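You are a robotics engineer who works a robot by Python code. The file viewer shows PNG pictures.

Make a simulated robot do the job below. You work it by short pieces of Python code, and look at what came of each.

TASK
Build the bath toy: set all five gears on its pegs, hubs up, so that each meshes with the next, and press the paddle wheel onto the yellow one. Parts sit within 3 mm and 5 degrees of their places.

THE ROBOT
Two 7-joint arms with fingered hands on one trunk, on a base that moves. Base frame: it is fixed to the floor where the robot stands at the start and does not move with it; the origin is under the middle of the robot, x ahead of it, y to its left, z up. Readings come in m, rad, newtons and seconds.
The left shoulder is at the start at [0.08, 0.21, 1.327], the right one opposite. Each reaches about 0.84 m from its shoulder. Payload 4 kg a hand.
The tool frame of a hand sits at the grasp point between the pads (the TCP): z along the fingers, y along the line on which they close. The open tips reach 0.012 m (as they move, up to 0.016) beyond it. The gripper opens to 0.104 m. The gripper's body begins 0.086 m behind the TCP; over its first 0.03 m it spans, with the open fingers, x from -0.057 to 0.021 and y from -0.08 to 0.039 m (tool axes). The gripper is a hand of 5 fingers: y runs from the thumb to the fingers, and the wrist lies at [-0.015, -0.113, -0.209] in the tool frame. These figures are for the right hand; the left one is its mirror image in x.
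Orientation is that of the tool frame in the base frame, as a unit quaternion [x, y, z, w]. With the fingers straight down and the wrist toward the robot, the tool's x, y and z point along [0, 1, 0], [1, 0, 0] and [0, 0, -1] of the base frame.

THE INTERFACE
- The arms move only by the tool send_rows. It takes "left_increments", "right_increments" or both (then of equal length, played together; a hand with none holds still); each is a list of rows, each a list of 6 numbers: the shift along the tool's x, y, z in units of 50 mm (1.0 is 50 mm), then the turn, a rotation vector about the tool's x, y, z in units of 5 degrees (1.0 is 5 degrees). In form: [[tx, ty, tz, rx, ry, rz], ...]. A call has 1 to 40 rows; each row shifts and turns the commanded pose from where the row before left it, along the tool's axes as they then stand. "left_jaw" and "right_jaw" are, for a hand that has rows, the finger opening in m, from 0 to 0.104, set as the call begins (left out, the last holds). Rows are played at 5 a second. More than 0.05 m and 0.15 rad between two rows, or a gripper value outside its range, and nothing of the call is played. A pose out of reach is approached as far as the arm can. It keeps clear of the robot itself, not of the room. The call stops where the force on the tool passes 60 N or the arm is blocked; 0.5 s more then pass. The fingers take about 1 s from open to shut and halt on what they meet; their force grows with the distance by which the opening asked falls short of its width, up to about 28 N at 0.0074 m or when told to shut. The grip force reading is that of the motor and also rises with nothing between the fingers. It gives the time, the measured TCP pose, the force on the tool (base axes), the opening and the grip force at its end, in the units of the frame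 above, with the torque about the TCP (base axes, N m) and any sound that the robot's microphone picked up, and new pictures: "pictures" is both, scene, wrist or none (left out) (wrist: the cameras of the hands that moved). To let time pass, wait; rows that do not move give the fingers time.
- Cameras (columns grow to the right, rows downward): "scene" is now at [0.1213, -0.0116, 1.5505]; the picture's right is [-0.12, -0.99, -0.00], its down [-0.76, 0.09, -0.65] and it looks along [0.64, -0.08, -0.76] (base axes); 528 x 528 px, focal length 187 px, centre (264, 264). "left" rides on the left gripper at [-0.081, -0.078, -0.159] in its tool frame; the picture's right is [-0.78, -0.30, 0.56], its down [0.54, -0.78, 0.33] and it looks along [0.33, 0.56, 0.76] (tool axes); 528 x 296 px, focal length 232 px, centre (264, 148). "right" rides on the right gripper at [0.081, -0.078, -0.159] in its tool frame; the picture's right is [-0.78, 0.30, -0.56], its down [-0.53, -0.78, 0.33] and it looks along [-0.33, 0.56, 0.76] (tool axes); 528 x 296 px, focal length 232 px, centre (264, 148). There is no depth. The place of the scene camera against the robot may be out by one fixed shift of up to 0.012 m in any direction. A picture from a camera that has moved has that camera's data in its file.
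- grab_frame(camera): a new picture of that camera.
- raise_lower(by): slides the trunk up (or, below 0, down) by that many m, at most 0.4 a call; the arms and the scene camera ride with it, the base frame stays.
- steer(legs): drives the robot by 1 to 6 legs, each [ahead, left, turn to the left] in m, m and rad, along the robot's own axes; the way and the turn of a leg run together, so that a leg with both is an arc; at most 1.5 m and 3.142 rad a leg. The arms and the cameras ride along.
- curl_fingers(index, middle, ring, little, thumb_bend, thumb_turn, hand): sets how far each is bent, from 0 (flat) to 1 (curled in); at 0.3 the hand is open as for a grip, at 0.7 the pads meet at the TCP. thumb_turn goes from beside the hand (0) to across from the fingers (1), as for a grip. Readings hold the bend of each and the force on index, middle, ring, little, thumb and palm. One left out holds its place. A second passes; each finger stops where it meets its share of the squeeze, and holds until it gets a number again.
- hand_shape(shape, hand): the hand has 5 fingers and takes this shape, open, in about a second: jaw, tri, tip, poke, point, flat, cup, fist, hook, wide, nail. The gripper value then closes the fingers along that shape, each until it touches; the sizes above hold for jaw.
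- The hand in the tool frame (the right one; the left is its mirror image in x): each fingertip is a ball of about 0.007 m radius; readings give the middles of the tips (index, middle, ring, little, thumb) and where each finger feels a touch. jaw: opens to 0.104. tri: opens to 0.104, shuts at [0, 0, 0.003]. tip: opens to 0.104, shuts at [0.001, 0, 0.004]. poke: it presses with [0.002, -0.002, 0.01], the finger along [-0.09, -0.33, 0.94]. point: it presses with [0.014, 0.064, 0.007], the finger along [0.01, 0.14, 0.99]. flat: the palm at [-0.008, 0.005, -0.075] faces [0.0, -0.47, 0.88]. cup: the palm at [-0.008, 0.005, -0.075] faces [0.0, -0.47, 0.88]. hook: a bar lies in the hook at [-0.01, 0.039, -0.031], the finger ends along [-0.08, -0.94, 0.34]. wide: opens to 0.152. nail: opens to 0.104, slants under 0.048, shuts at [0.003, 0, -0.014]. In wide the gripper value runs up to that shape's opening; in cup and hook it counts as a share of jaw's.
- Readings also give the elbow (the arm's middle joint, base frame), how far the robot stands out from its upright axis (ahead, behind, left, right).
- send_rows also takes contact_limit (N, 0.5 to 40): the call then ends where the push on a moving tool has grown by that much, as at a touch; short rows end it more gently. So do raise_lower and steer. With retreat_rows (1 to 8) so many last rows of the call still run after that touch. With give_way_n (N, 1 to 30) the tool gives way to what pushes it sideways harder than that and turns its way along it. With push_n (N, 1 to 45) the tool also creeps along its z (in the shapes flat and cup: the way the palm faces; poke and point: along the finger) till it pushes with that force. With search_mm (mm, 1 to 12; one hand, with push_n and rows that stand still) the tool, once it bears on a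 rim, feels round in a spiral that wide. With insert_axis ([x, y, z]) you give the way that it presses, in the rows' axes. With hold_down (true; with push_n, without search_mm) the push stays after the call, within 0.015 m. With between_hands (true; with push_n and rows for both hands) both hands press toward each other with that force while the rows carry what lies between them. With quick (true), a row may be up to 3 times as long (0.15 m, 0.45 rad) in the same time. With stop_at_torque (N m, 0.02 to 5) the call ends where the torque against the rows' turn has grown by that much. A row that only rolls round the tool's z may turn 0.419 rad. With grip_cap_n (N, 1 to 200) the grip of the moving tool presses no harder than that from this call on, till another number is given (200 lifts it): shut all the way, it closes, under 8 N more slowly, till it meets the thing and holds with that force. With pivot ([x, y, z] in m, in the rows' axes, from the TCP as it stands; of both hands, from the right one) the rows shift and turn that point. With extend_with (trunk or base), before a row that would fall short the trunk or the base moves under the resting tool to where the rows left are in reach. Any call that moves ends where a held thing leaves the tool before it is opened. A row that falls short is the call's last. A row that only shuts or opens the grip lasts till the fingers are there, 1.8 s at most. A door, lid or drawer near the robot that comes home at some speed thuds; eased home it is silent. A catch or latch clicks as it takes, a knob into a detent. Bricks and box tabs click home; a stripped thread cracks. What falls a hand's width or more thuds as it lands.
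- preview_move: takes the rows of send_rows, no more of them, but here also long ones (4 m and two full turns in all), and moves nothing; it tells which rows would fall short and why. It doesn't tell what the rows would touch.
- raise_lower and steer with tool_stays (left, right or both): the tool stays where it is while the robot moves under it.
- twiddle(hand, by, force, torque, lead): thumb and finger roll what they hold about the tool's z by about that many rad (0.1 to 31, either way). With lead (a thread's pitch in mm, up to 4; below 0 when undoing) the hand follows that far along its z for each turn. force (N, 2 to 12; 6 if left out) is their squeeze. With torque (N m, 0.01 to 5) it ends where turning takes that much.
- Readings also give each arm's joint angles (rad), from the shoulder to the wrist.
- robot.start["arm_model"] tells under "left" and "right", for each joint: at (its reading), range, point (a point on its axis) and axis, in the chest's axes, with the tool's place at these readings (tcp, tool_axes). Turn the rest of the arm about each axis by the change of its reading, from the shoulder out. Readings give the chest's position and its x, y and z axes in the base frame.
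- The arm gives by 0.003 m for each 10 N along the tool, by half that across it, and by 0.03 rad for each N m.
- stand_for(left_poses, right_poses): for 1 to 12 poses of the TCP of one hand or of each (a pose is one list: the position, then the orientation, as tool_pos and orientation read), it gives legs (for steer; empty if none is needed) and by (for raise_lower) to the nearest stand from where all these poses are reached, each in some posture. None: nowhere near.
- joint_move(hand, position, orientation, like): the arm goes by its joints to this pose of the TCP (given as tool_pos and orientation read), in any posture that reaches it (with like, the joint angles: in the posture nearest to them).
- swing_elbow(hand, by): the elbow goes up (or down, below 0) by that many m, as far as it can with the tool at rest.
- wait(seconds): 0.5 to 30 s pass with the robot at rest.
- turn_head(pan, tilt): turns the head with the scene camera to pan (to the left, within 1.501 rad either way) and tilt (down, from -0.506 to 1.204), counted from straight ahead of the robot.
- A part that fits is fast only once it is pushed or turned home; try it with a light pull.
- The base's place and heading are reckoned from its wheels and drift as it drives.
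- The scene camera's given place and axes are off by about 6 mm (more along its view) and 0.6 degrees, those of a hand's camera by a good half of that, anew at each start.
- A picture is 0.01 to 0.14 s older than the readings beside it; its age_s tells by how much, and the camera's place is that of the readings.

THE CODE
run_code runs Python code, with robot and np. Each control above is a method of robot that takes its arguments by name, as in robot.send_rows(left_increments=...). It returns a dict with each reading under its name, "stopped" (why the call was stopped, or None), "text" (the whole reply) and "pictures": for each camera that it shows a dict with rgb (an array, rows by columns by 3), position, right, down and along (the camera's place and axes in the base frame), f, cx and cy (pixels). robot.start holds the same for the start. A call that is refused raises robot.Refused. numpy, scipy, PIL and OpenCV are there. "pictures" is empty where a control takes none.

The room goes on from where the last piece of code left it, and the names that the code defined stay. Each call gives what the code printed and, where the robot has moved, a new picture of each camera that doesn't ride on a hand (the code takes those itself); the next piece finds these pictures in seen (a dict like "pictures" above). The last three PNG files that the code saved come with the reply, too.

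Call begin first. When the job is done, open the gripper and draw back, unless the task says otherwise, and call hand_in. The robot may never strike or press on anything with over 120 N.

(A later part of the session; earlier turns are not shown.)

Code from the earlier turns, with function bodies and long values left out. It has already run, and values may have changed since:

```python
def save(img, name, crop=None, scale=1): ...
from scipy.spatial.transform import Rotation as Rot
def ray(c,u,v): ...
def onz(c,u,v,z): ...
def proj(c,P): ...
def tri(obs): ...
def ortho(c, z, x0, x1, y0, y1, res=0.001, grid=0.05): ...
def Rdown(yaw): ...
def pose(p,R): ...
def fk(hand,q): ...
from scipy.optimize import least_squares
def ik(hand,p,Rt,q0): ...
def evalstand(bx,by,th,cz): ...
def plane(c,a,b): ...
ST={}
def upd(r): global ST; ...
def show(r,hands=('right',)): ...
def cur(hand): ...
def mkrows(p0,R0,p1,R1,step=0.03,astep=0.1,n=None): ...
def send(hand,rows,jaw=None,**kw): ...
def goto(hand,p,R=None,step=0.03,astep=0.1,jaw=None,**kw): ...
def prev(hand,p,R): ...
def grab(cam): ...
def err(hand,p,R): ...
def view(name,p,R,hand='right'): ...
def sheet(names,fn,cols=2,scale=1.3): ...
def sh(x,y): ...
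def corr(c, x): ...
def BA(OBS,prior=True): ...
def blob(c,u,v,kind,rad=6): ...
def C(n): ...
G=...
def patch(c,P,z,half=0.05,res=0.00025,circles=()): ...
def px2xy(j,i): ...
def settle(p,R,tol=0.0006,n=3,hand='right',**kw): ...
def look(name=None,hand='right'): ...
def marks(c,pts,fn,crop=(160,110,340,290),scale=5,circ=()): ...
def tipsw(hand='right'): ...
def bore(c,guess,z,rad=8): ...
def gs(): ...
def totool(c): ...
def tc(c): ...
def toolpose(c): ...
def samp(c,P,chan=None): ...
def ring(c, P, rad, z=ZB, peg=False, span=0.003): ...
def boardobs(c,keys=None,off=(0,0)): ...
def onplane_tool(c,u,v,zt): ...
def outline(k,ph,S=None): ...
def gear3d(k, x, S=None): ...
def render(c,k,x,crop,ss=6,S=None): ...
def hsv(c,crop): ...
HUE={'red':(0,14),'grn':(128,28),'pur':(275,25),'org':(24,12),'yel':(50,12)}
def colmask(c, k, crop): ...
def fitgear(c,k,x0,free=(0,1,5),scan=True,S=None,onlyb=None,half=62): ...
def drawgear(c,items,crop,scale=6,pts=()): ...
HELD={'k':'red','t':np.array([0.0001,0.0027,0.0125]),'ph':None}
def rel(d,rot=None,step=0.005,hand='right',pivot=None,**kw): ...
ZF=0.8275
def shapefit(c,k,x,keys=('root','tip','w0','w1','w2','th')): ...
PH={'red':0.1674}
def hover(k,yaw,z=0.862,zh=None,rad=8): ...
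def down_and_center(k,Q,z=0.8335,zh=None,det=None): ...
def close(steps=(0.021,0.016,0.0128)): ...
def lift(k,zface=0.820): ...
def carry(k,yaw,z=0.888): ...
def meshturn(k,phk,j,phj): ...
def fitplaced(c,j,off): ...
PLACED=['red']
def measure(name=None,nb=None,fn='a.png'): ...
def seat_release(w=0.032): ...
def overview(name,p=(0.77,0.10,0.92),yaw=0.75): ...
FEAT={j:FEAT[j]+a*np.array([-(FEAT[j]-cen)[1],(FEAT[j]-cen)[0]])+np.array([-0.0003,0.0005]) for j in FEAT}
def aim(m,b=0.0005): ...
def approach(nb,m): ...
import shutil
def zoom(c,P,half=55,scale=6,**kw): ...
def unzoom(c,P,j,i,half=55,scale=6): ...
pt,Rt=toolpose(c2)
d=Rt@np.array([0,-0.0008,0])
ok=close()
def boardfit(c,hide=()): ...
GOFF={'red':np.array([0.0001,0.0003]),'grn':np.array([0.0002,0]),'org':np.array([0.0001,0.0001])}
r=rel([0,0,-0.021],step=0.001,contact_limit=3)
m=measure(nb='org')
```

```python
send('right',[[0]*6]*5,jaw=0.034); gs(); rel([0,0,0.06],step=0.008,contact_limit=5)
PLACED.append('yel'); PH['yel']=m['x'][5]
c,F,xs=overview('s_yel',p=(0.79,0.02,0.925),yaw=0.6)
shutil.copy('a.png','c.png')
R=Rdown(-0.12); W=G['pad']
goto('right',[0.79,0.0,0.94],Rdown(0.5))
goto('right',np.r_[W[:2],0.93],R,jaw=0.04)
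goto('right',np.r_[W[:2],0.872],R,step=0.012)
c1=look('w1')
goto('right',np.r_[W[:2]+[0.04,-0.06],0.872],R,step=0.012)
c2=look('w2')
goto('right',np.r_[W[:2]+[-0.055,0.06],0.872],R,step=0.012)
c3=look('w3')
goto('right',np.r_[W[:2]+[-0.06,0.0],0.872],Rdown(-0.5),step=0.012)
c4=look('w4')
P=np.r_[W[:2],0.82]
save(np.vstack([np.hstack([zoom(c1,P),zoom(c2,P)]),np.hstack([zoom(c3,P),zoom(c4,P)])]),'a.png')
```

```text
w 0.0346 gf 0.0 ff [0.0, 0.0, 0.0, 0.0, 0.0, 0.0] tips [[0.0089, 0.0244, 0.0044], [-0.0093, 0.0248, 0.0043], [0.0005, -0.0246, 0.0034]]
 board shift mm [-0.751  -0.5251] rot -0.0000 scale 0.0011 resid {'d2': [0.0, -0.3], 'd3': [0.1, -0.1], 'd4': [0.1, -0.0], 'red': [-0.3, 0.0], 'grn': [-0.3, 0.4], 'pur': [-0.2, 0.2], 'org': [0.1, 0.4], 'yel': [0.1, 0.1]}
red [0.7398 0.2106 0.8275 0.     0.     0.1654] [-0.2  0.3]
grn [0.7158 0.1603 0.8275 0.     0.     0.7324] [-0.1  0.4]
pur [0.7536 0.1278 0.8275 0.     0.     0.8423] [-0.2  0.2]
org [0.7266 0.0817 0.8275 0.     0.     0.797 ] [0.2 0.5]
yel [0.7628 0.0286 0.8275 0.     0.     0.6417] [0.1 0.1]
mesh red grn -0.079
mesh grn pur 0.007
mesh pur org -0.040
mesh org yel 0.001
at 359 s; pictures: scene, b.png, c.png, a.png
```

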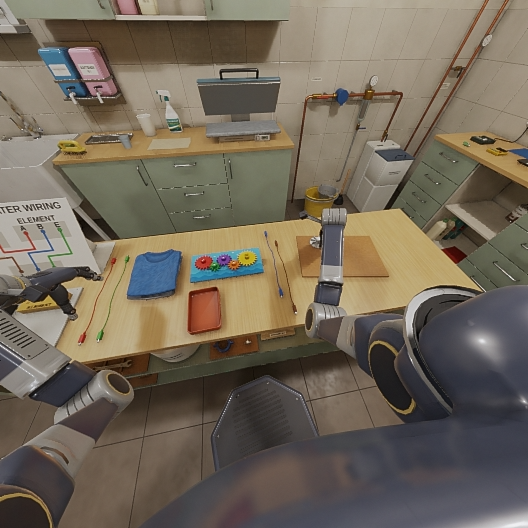

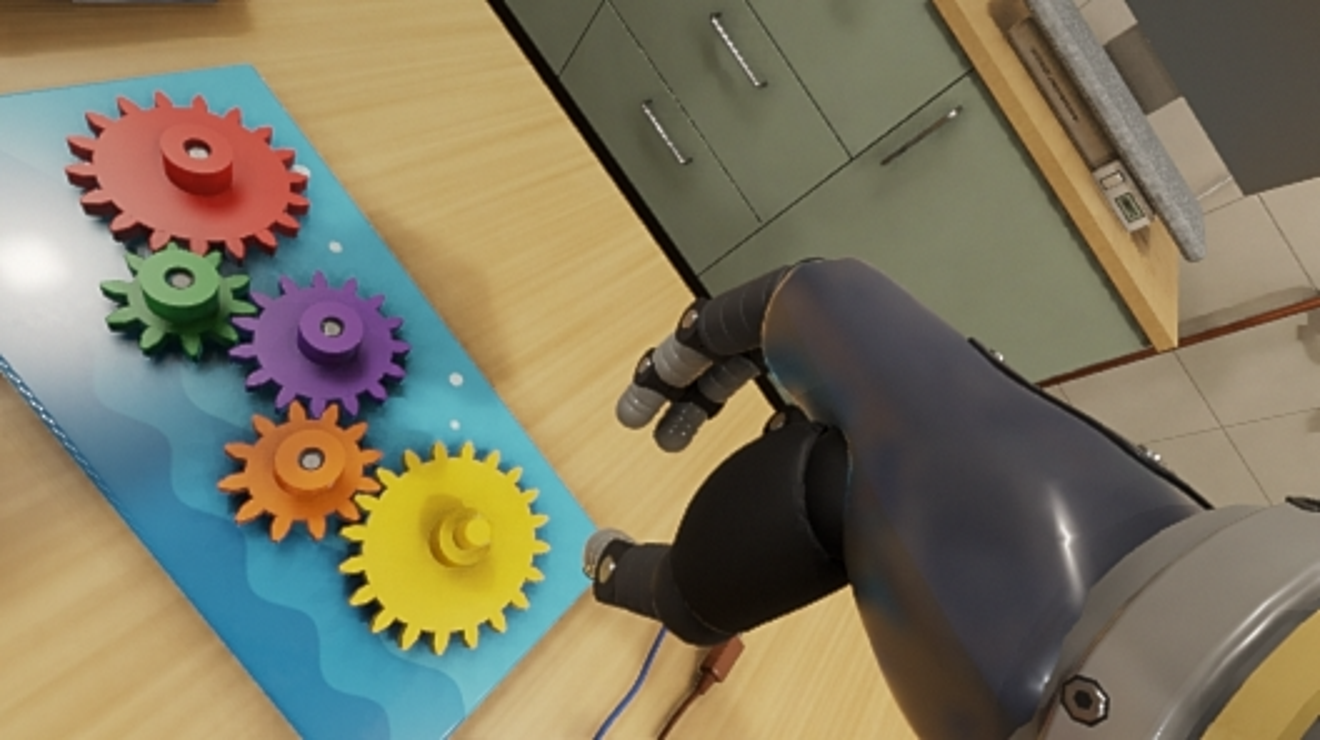

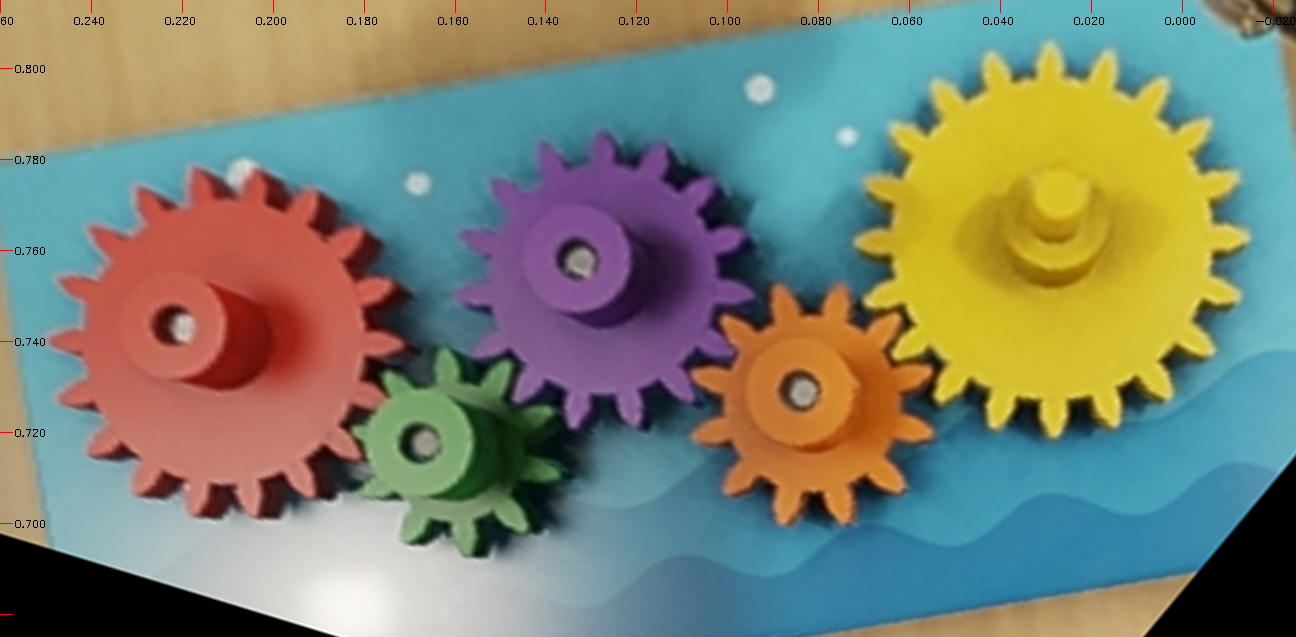

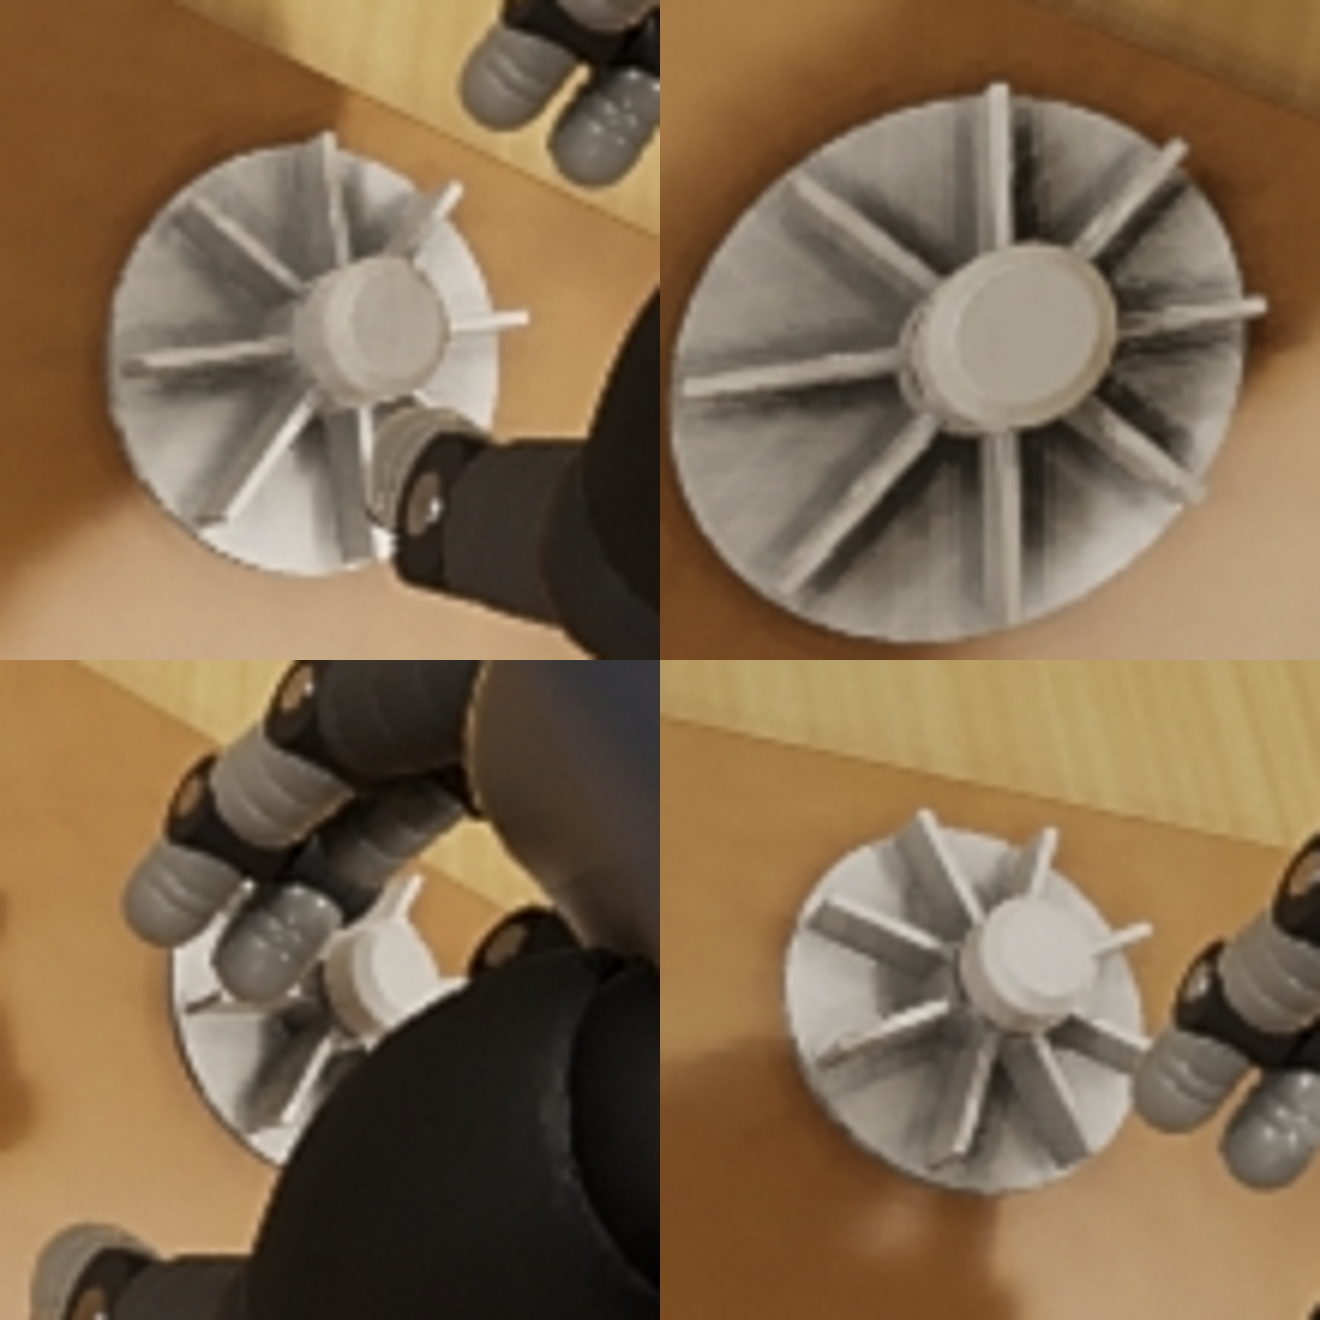

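```python
U=lambda c,j,i:(c,*unzoom(c,P,j%660,i%660))
ht,e=tri([U(c1,398,322),U(c2,1030,330),U(c4,1048,950)]); print('hub top',ht,e)
bl=[]
for a,b,d in [((329,135),(999,86),(926,812)),((459,185),(1181,143),(1051,830)),((526,317),(1264,304),(1149,930)),((130,361),(686,386),(833,1043))]:
    Q,e=tri([U(c1,*a),U(c2,*b)]+([U(c4,*d)] if a[0]>200 else [])); print('blade',Q,np.linalg.norm((Q-ht)[:2]),np.arctan2(*(Q-ht)[1::-1]),e)
W=ht.copy()
circ=[(np.r_[W[:2],0.8125],0.035),(np.r_[W[:2],0.8235],0.035),(np.r_[W[:2],0.8235],0.011),(np.r_[W[:2],W[2]-0.002],0.011),(W,0.009)]
save(np.vstack([np.hstack([zoom(c1,P,circ=circ),zoom(c2,P,circ=circ)]),np.hstack([zoom(c3,P,circ=circ),zoom(c4,P,circ=circ)])]),'a.png')
```

```text
hub top [ 0.8672 -0.2972  0.8395] [array([-0.4, -0.5]), array([-0.2, -0.8]), array([0.9, 0.8])]
blade [ 0.8974 -0.2826  0.8252] 0.03357642499338237 0.4522376385054987 [array([-0.3, -0.5]), array([-0.1, -0.6]), array([0.7, 0.8])]
blade [ 0.8992 -0.3083  0.8246] 0.03387752829505839 -0.3338385811103094 [array([-0.6, -0.4]), array([-0.1, -0.7]), array([0.9, 0.7])]
blade [ 0.8818 -0.3281  0.8243] 0.0341205374870376 -1.1293098960114687 [array([-0.3, -0.3]), array([-0.2, -0.6]), array([0.6, 0.6])]
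blade [ 0.8528 -0.2667  0.8175] 0.03379449289076306 2.010963421713474 [array([0.1, 0.3]), array([-0.1, -0.4])]
at 359 s; pictures: a.png
```

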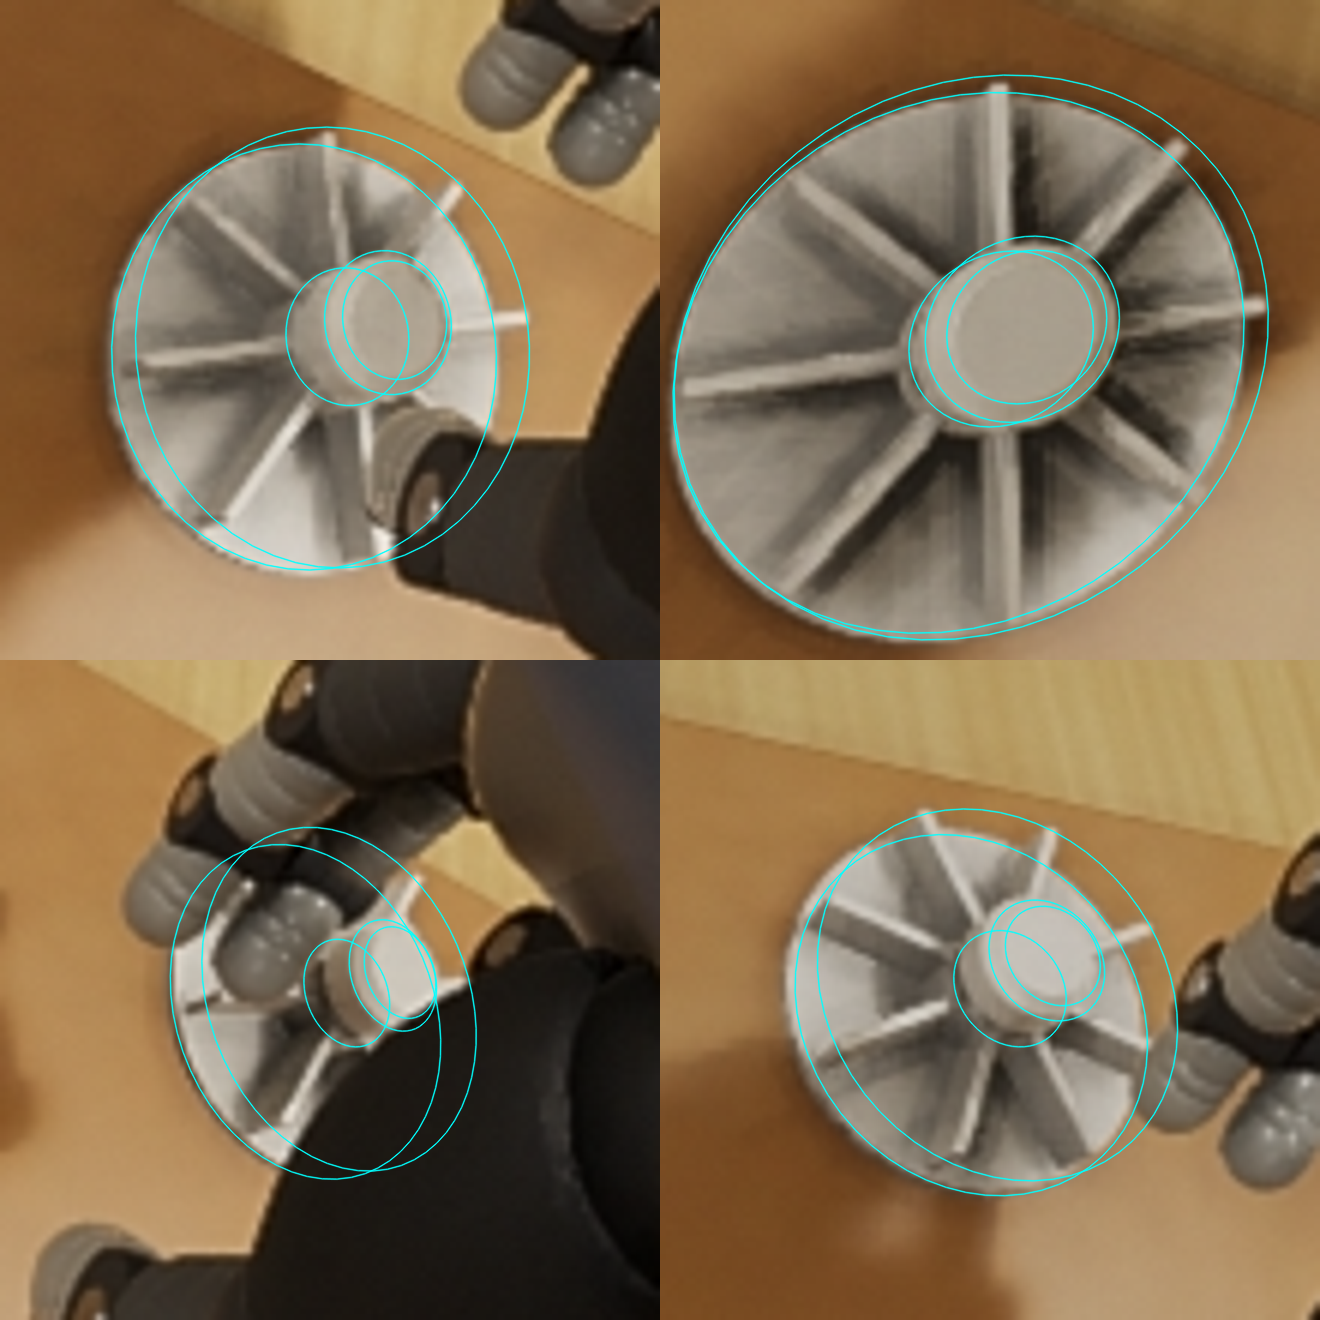

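```python
R=Rdown(-0.337); W=np.array([0.8670,-0.2970,0.839])
p=np.r_[W[:2],0.868]-R[:,1]*0.0012
goto('right',p,R,step=0.012,jaw=0.032)
def wc(W,dz=0): return [(np.r_[W[:2],0.8125+dz],0.035),(np.r_[W[:2],0.837+dz],0.011),(np.r_[W[:2],0.839+dz],0.009)]
c1=look('w5')
r=goto('right',np.r_[p[:2],0.843],R,step=0.004,contact_limit=3); show(r)
r=goto('right',np.r_[p[:2],0.831],R,step=0.001,contact_limit=2); show(r)
c2=look('w6'); pt,Rt=toolpose(c2); print(pt,Rt.T@(W-pt)); gs()
save(np.hstack([zoom(c1,P,circ=wc(W)),zoom(c2,P,circ=wc(W))]),'a.png')
```

```text
stopped: None  t= 362.7
right pos [0.8645, -0.2965, 0.8437] q [0.815, 0.579, 0.001, -0.004] F [-0.9, 0.4, 0.0] T [-0.02, 0.03, 0.01] w 0.0305 gf 0.0 ff [0.0, 0.0, 0.0, 0.0, 0.0, 0.0]
STOPPED: stopped in row 9 (right hand): the force on the tool changed by as much as was asked; the commanded pose now lies on the row's line, as far along as the tool got
stopped: stopped in row 9 (right hand): the force on the tool changed by as much as was asked; the commanded pose now lies on the row's line, as far along as the tool got  t= 364.9
right pos [0.8659, -0.2946, 0.8378] q [0.815, 0.579, 0.001, -0.004] F [-0.9, 0.1, -0.4] T [-0.03, 0.0, 0.03] w 0.0338 gf 0.0 ff [0.0, 0.0, 0.0, 0.0, 0.0, 0.0]
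[ 0.8671 -0.2963  0.8361] [-0.0007  0.0002 -0.0029]
w 0.0309 gf 0.0 ff [0.0, 0.0, 0.1, 0.0, 0.0, 0.0] tips [[0.0091, 0.0226, 0.004], [-0.0083, 0.0236, 0.004], [-0.0002, -0.0241, 0.0027]]
at 365 s; pictures: scene, a.png
```

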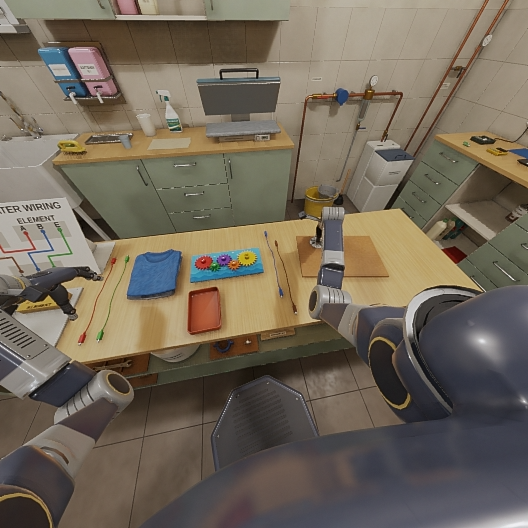

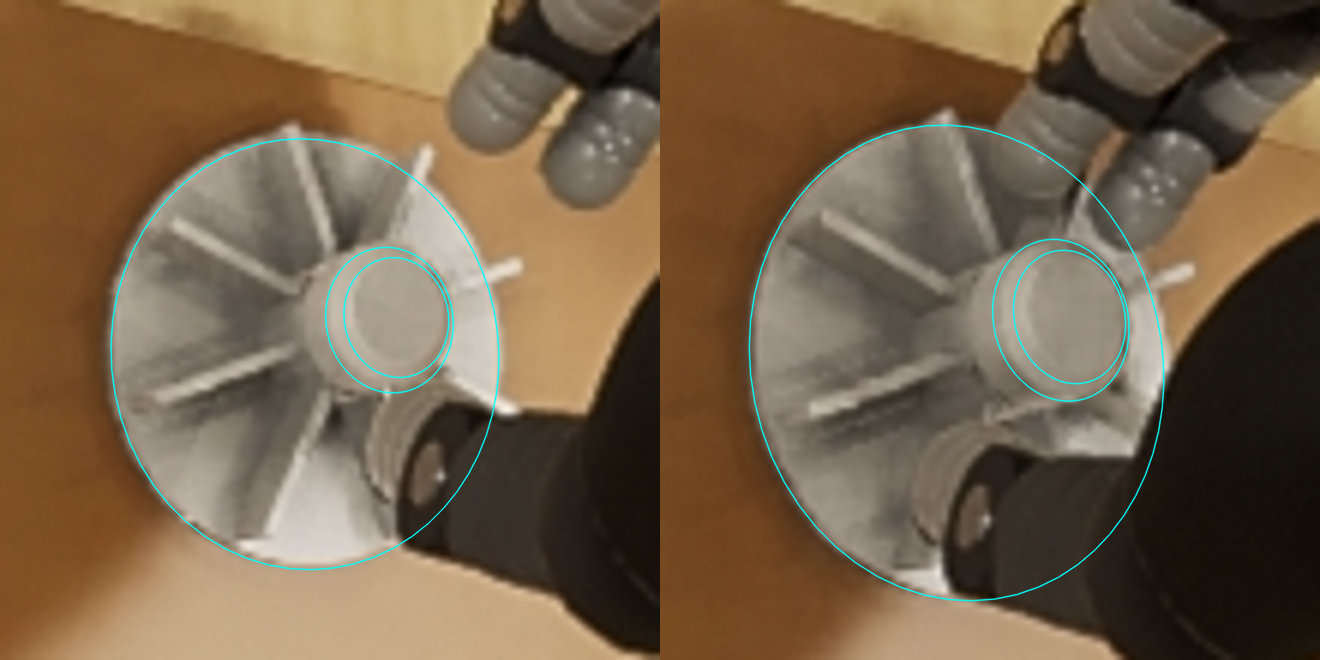

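```python
d=Rt@np.array([-0.0012,-0.0008,0]); rel([d[0],d[1],0.0])
c=look(); pt,Rt=toolpose(c); print(pt,Rt.T@(W-pt),ST['right_tool_pos'])
ok=close(); print(ok,ST.get('right_touch'))
if ok: lift('pad',zface=0.8125)
else:
    c=look(); marks(c,[],'a.png')
```

```text
[ 0.8652 -0.2958  0.8359] [-0.0006  0.002  -0.0031] [0.8665, -0.2941, 0.8363]
w 0.019 gf 0.7 ff [0.0, 0.8, 0.0, 0.0, 0.7, 0.0] tips [[0.0092, 0.0154, 0.0036], [-0.008, 0.0161, 0.0032], [-0.0003, -0.0184, 0.0023]]
w 0.0177 gf 6.9 ff [2.7, 4.5, 0.1, 0.0, 6.4, 0.1] tips [[0.0073, 0.0128, 0.003], [-0.0088, 0.0156, 0.0046], [0.0, -0.015, 0.002]]
w 0.0159 gf 8.3 ff [2.8, 6.2, 0.0, 0.0, 7.3, 0.0] tips [[0.0084, 0.012, 0.0038], [-0.0088, 0.0156, 0.0046], [-0.0002, -0.0148, 0.003]]
w 0.0168 gf 13.2 ff [3.6, 8.3, 0.1, 0.0, 10.8, 0.0] tips [[0.0092, 0.0115, 0.0037], [-0.0083, 0.0148, 0.0043], [0.0008, -0.0153, 0.0008]]
False [[0.0055, 0.0084, 0.0028], [-0.0069, 0.01, 0.0041], None, None, [-0.0006, -0.0098, 0.003]]
at 373 s; pictures: scene, a.png
```

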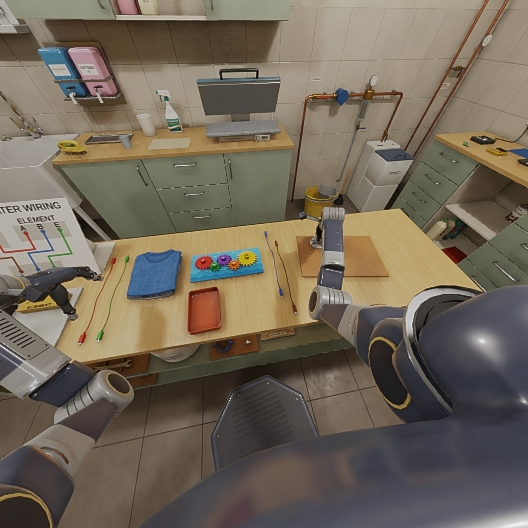

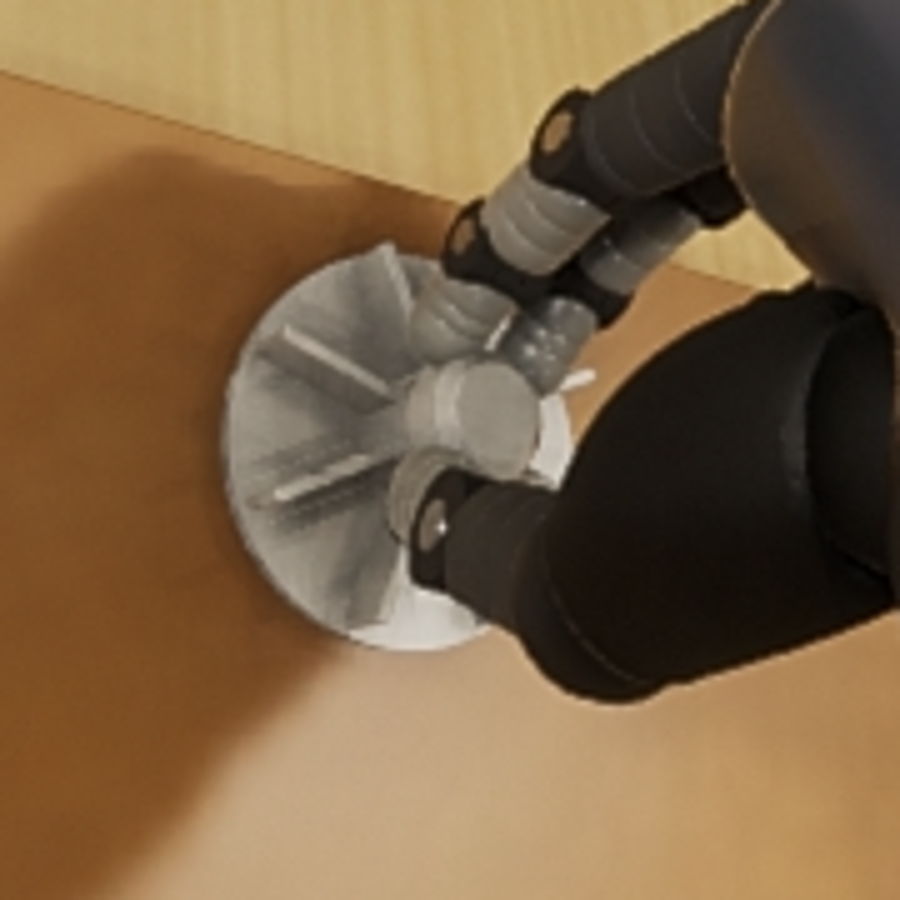

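```python
send('right',[[0]*6]*4,jaw=0.028)
pt,Rt=cur('right'); d=Rt@np.array([-0.0022,0,0]); rel([d[0],d[1],0.0])
c=look(); pt,Rt=toolpose(c); print(pt,Rt.T@(W-pt),ST['right_tool_pos'])
ok=close(); print(ok,ST.get('right_touch'))
c=look(); marks(c,[],'a.png')
```

```text
[ 0.8628 -0.2982  0.8366] [ 0.0025  0.0036 -0.0024] [0.8654, -0.2984, 0.8374]
w 0.0212 gf 0.9 ff [0.1, 0.8, 0.1, 0.1, 0.6, 0.0] tips [[0.0082, 0.0185, 0.0029], [-0.0094, 0.0164, 0.004], [-0.0004, -0.0177, 0.0028]]
w 0.0173 gf 5.4 ff [2.3, 3.1, 0.0, 0.0, 4.3, 0.1] tips [[0.008, 0.0158, 0.0037], [-0.009, 0.0146, 0.0031], [0.0, -0.0155, 0.0027]]
w 0.0163 gf 9.5 ff [4.2, 5.5, 0.1, 0.1, 8.8, 0.0] tips [[0.0091, 0.0148, 0.0031], [-0.0081, 0.014, 0.004], [0.0004, -0.0152, 0.0016]]
w 0.0157 gf 8.8 ff [4.4, 5.1, 0.0, 0.0, 7.8, 0.0] tips [[0.0094, 0.0151, 0.0034], [-0.0081, 0.014, 0.004], [0.0003, -0.0154, 0.0033]]
True [[0.0058, 0.0106, 0.0039], [-0.0054, 0.0103, 0.0044], None, None, [0.0003, -0.0086, 0.0033]]
at 383 s; pictures: scene, a.png
```

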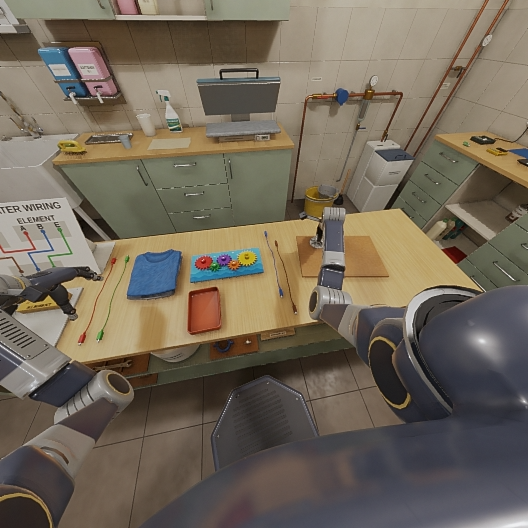

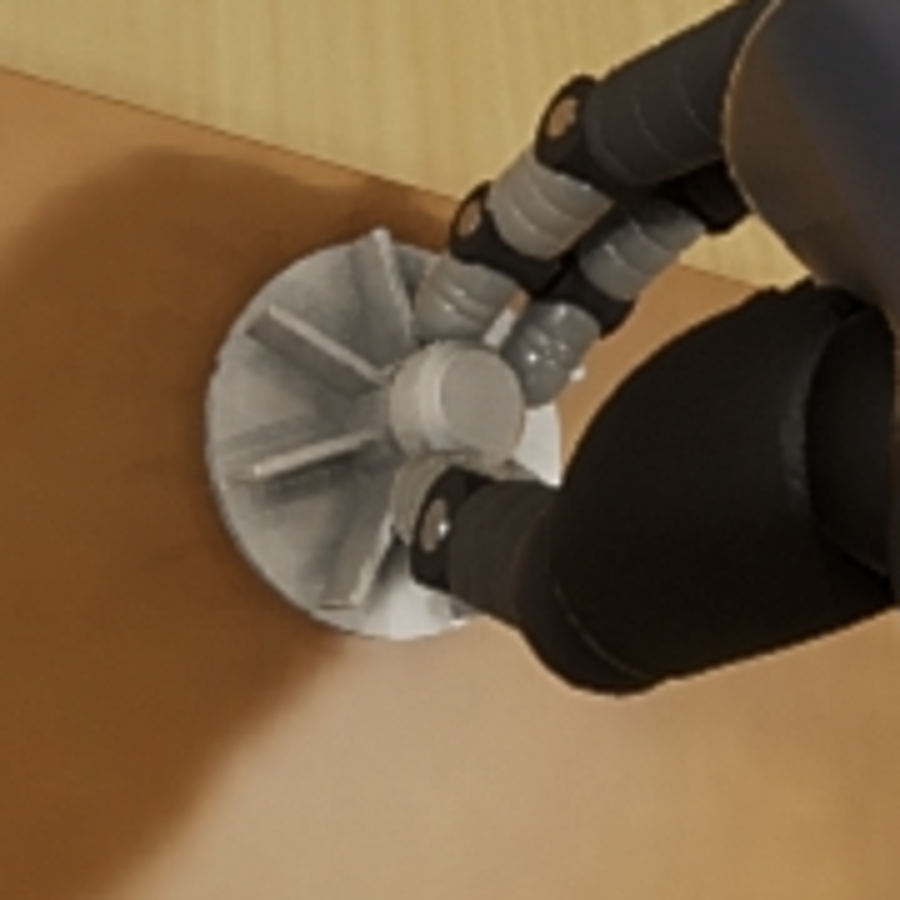

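```python
lift('pad',zface=0.810)   # t[2]: depth of the wheel's underside below the TCP
shutil.copy('a.png','c.png')
def rimfit(c,cen,z,rad=0.035,th=0.0025,dbg=False):
    # outer edge of the white disc, on the side that faces the camera (the underside's rim makes the outline there)
    cen=np.array(cen[:2],float); toward=c['position'][:2]-cen; a0=np.arctan2(toward[1],toward[0])
    for it in range(3):
        a=a0+np.linspace(-1.25,1.25,70); rr=np.linspace(rad-0.004,rad+0.004,41); dirs=np.stack([np.cos(a),np.sin(a)],1)
        Q=np.concatenate([cen+dirs[:,None]*rr[None,:,None],np.full((70,41,1),z)],-1); s=samp(c,Q)
        ch=(s.max(2)-s.min(2))/(s.max(2)+1); pts=[]
        for i in range(70):
            bo=ch[i,-6:].mean(); bi=ch[i,:6].mean()
            if bo-bi<0.15 or s[i,:6].max(1).mean()<60: continue
            ci=s[i,:6].mean(0); co=s[i,-6:].mean(0); n=np.cross(np.cross(ci,co),ci); n/=np.linalg.norm(n)
            b=s[i]@n/(co@n); idx=np.where((b[:-1]<0.5)&(b[1:]>=0.5))[0]
            if len(idx)==0: continue
            j=idx[0]; pts.append(cen+dirs[i]*(rr[j]+(0.5-b[j])/(b[j+1]-b[j])*(rr[1]-rr[0])))
        pts=np.array(pts)
        f=least_squares(lambda x:(np.linalg.norm(pts-x[:2],axis=1)-rad)*1e3,cen,loss='soft_l1',f_scale=0.2,x_scale=1e-3); cen=f.x
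    g=least_squares(lambda x:(np.linalg.norm(pts-x[:2],axis=1)-x[2])*1e3,np.r_[cen,rad],loss='soft_l1',f_scale=0.2,x_scale=1e-3)
    if dbg: print('  rim',len(pts),'sd %.2f'%np.std(f.fun),'free radius',g.x)
    return cen
for n in ('hA_pad','hB_pad'):
    c=C(n); pt,Rt=toolpose(c); B=pt+Rt@HELD['t']; cen=rimfit(c,B,B[2],dbg=True); print(n,Rt.T@(np.r_[cen,B[2]]-pt))
for n in ('w1','w2','w4','w5','m4'):
    print(n,rimfit(C(n),W,0.810,dbg=True))
p0,R0=cur('right'); goto('right',np.r_[p0[:2],0.95],R0,step=0.015)
R=Rdown(0.45); goto('right',np.r_[FEAT['yel']-(R@HELD['t'])[:2],0.95],R,step=0.025); gs()
goto('right',np.r_[FEAT['yel']-(R@HELD['t'])[:2],0.915],R,step=0.01); gs()
c=look('p_pad1'); save(c,'b.png',scale=2.5)
```

```text
pick pose [ 0.8629 -0.2981  0.8367] axis [-0.0023  0.0037  1.    ]
w 0.016 gf 8.3 ff [4.4, 4.7, 0.0, 0.0, 7.3, 0.0] tips [[0.009, 0.0151, 0.0029], [-0.0081, 0.014, 0.004], [0.0003, -0.0154, 0.0033]]
[0.     0.0025 0.0267]
  rim 70 sd 0.12 free radius [ 0.8649 -0.2965  0.0351]
hA_pad [0.0023 0.0013 0.0268]
  rim 63 sd 0.29 free radius [ 0.8665 -0.2951  0.0348]
hB_pad [0.0024 0.0014 0.0268]
  rim 68 sd 0.18 free radius [ 0.867  -0.2975  0.0353]
w1 [ 0.8668 -0.2972]
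  rim 70 sd 0.22 free radius [ 0.8667 -0.2977  0.0358]
w2 [ 0.866  -0.2971]
  rim 70 sd 0.17 free radius [ 0.8677 -0.2958  0.0349]
w4 [ 0.8678 -0.2959]
  rim 67 sd 0.18 free radius [ 0.868  -0.2969  0.0353]
w5 [ 0.8679 -0.2966]
  rim 70 sd 0.20 free radius [ 0.866  -0.2979  0.0357]
m4 [ 0.8653 -0.2985]
w 0.0165 gf 10.1 ff [4.7, 5.2, 0.0, 0.1, 8.1, 0.0] tips [[0.009, 0.0151, 0.0029], [-0.0081, 0.014, 0.004], [-0.0002, -0.0137, 0.003]]
w 0.0167 gf 10.7 ff [4.9, 5.2, 0.0, 0.0, 8.0, 0.0] tips [[0.009, 0.0151, 0.0029], [-0.0081, 0.014, 0.004], [0.0002, -0.0146, 0.0015]]
at 394 s; pictures: scene, a.png, c.png, b.png
```

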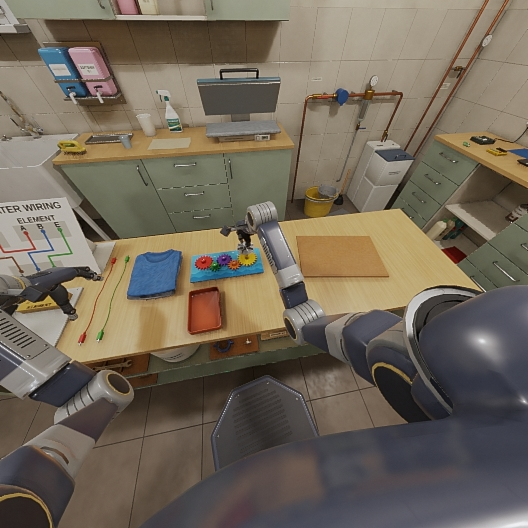

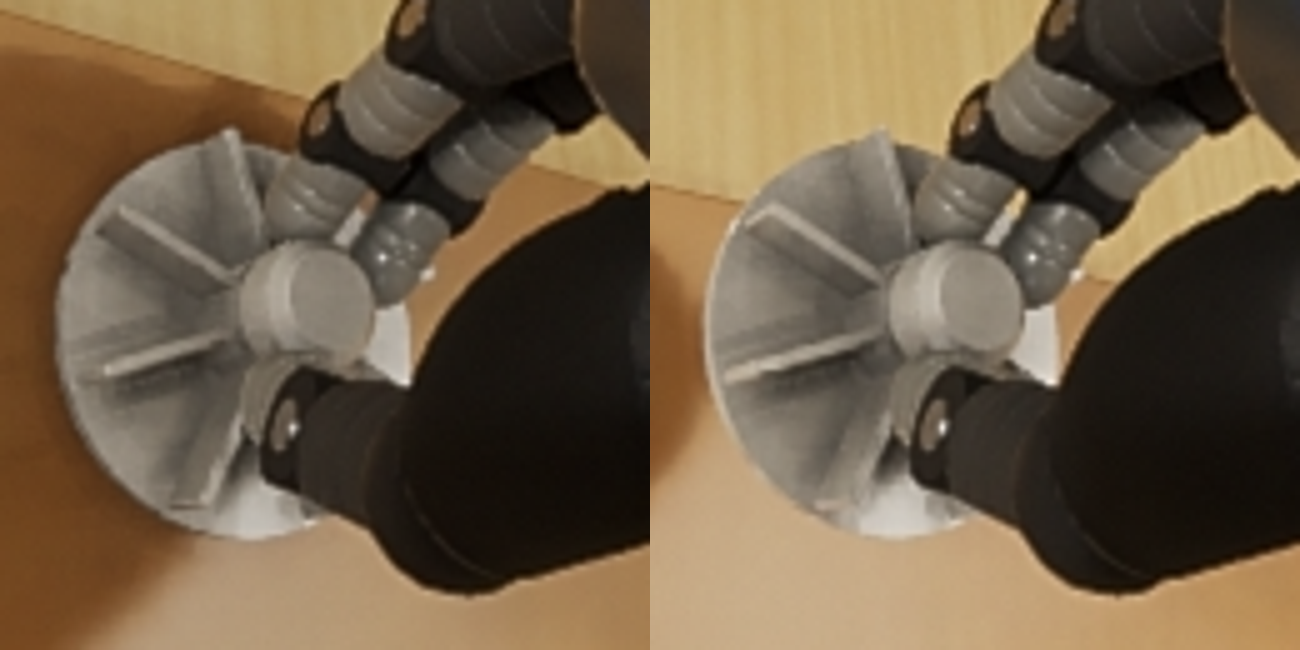

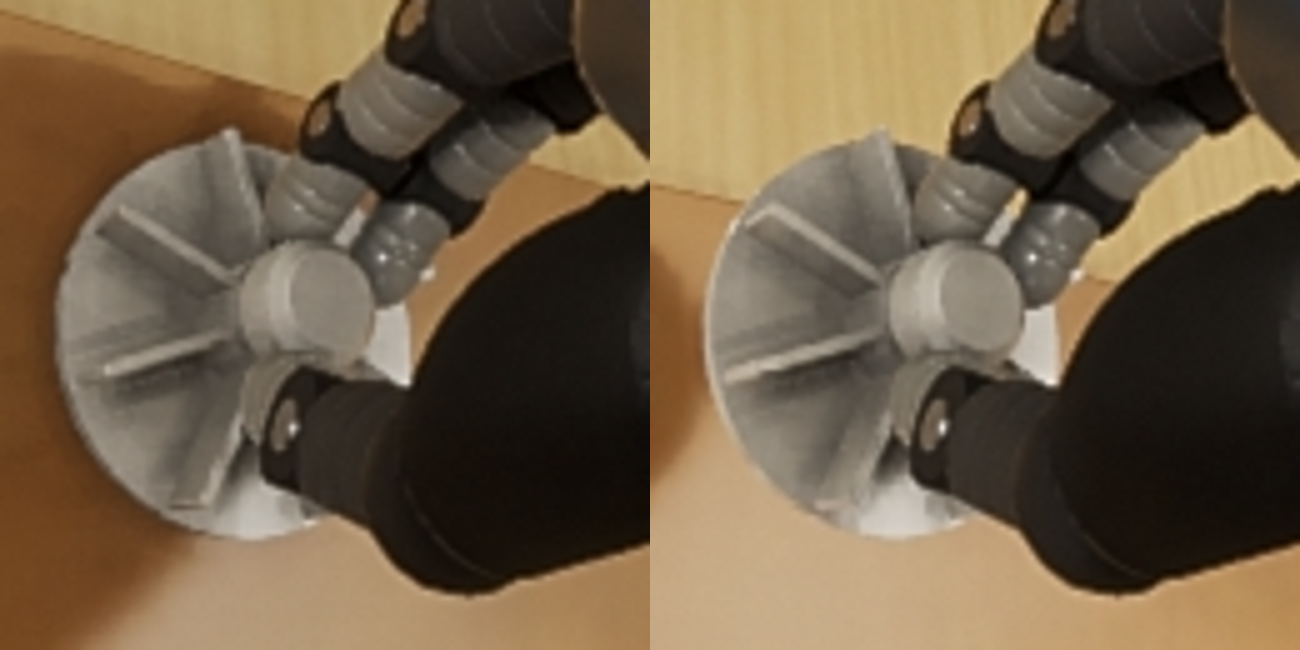

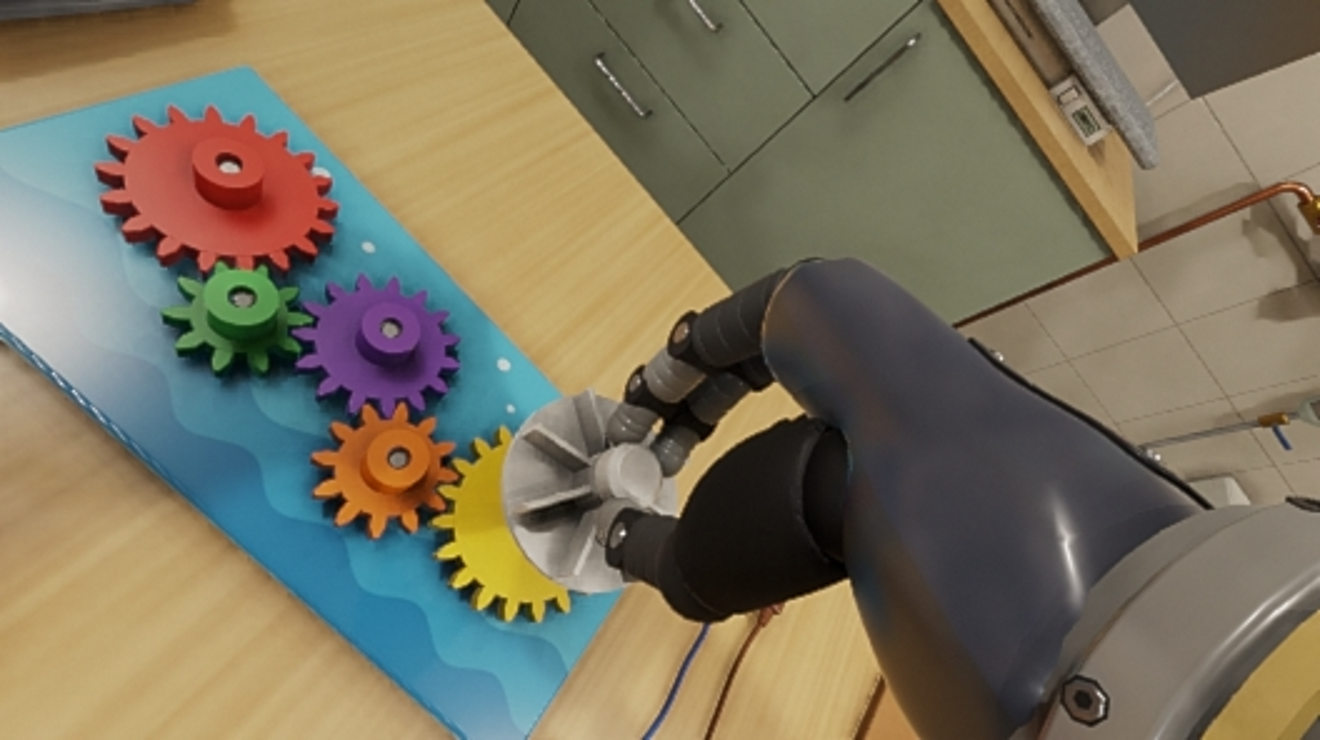

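```python
HELD['t']=np.array([0.0019,0.0016,0.0265])
def mpad(fn='a.png'):
    c=look(); pt,Rt=toolpose(c); B=pt+Rt@HELD['t']; yaw=np.arctan2(Rt[1,1],Rt[0,1])
    F,xs=boardfit(c)
    try:
        cen=rimfit(c,B,B[2],rad=0.0354); print(' rim in tool',Rt.T@(np.r_[cen,B[2]]-pt))
    except Exception as ex: print('no rim',ex)
    d=F['yel']-B[:2]; print(' need mm',d*1e3,'underside z %.4f'%B[2],'tool',ST['right_tool_pos'],'tilt',Rot.from_matrix(Rt@Rdown(yaw).T).as_rotvec()[:2],'F',ST['right_mean force'], 'yel',(xs['yel'][:2]-F['yel'])*1e3 if 'yel' in xs else None)
    if fn: marks(c,[np.r_[F['yel'],0.858]],fn,crop=(130,110,330,296),circ=[(B,0.0354),(B+[0,0,0.0285],0.009),(np.r_[F['yel'],ZF],0.0433)])
    return dict(c=c,d=d,B=B,yaw=yaw)
m=mpad(None); d=aim(m,0.0003)
rel([d[0],d[1],0.867-m['B'][2]],step=0.005,contact_limit=3)
m=mpad(None); d=aim(m,0.0003)
rel([d[0],d[1],0.8615-m['B'][2]],step=0.001,contact_limit=3)
m=mpad(None); d=aim(m,0.0003)*0.7
r=rel([d[0],d[1],0.842-m['B'][2]],step=0.001,contact_limit=3); show(r)
m=mpad()
```

```text
board shift mm [0.0039 0.0315] rot 0.0007 scale -0.0027 resid {'d2': [-0.0, -0.1], 'd3': [-0.0, -0.1], 'd4': [-0.1, -0.0], 'red': [-0.1, 0.2], 'grn': [0.1, 0.1], 'pur': [-0.1, 0.1], 'org': [0.4, 0.3], 'yel': [0.2, 0.0]}
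 rim in tool [0.0025 0.0017 0.0265]
 need mm [ 1.5784 -1.5491] underside z 0.8890 tool [0.7599, 0.0278, 0.9167] tilt [ 0.0066 -0.0084] F [0.29, -0.26, 0.31] yel [0.2419 0.0177]
 board shift mm [ 0.6841 -0.4335] rot 0.0002 scale 0.0012 resid {'d2': [-0.0, -0.1], 'd3': [0.0, -0.1], 'd4': [-0.1, -0.0], 'red': [-0.1, 0.4], 'grn': [-0.1, 0.1], 'pur': [-0.0, 0.1], 'org': [0.4, 0.2], 'yel': [0.3, -0.1]}
 rim in tool [0.0026 0.0017 0.0265]
 need mm [ 0.6531 -1.0405] underside z 0.8676 tool [0.7627, 0.0285, 0.8936] tilt [ 0.0068 -0.0075] F [0.24, 0.12, -0.71] yel [ 0.2726 -0.0552]
 board shift mm [-0.8562 -0.3608] rot 0.0005 scale -0.0013 resid {'d2': [-0.1, -0.1], 'd3': [-0.1, -0.1], 'd4': [-0.1, -0.1], 'red': [-0.0, 0.3], 'grn': [-0.1, 0.0], 'pur': [-0.1, 0.1], 'org': [0.5, 0.3], 'yel': [0.3, 0.0]}
 rim in tool [0.0023 0.0011 0.0265]
 need mm [-0.593  0.318] underside z 0.8606 tool [0.7632, 0.0257, 0.8875] tilt [ 0.0076 -0.0061] F [0.12, 0.14, 0.19] yel [0.2941 0.0124]
stopped: None  t= 402.4
right pos [0.7611, 0.0257, 0.8702] q [0.53, 0.848, 0.004, 0.002] F [0.8, -0.2, 1.5] T [0.03, 0.01, -0.02] w 0.0163 gf 9.0 ff [4.6, 4.5, 0.1, 0.0, 7.3, 0.0]
right_touch [[0.0065, 0.0116, 0.0026], [-0.0047, 0.0099, 0.0041], None, None, [0.0019, -0.0103, 0.0031]]
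 board shift mm [-1.001  -0.6637] rot 0.0020 scale -0.0000 resid {'d2': [-0.1, -0.1], 'd3': [0.0, -0.1], 'd4': [-0.2, 0.0], 'red': [-0.1, 0.4], 'grn': [-0.1, -0.0], 'pur': [-0.0, 0.0], 'org': [0.5, 0.4], 'yel': [0.3, -0.3]}
 rim in tool [0.0021 0.0011 0.0265]
 need mm [-0.1176  0.6925] underside z 0.8437 tool [0.7611, 0.0257, 0.8701] tilt [ 0.0073 -0.0073] F [0.17, 0.54, 1.74] yel [ 0.3117 -0.2576]
at 403 s; pictures: scene, a.png
```

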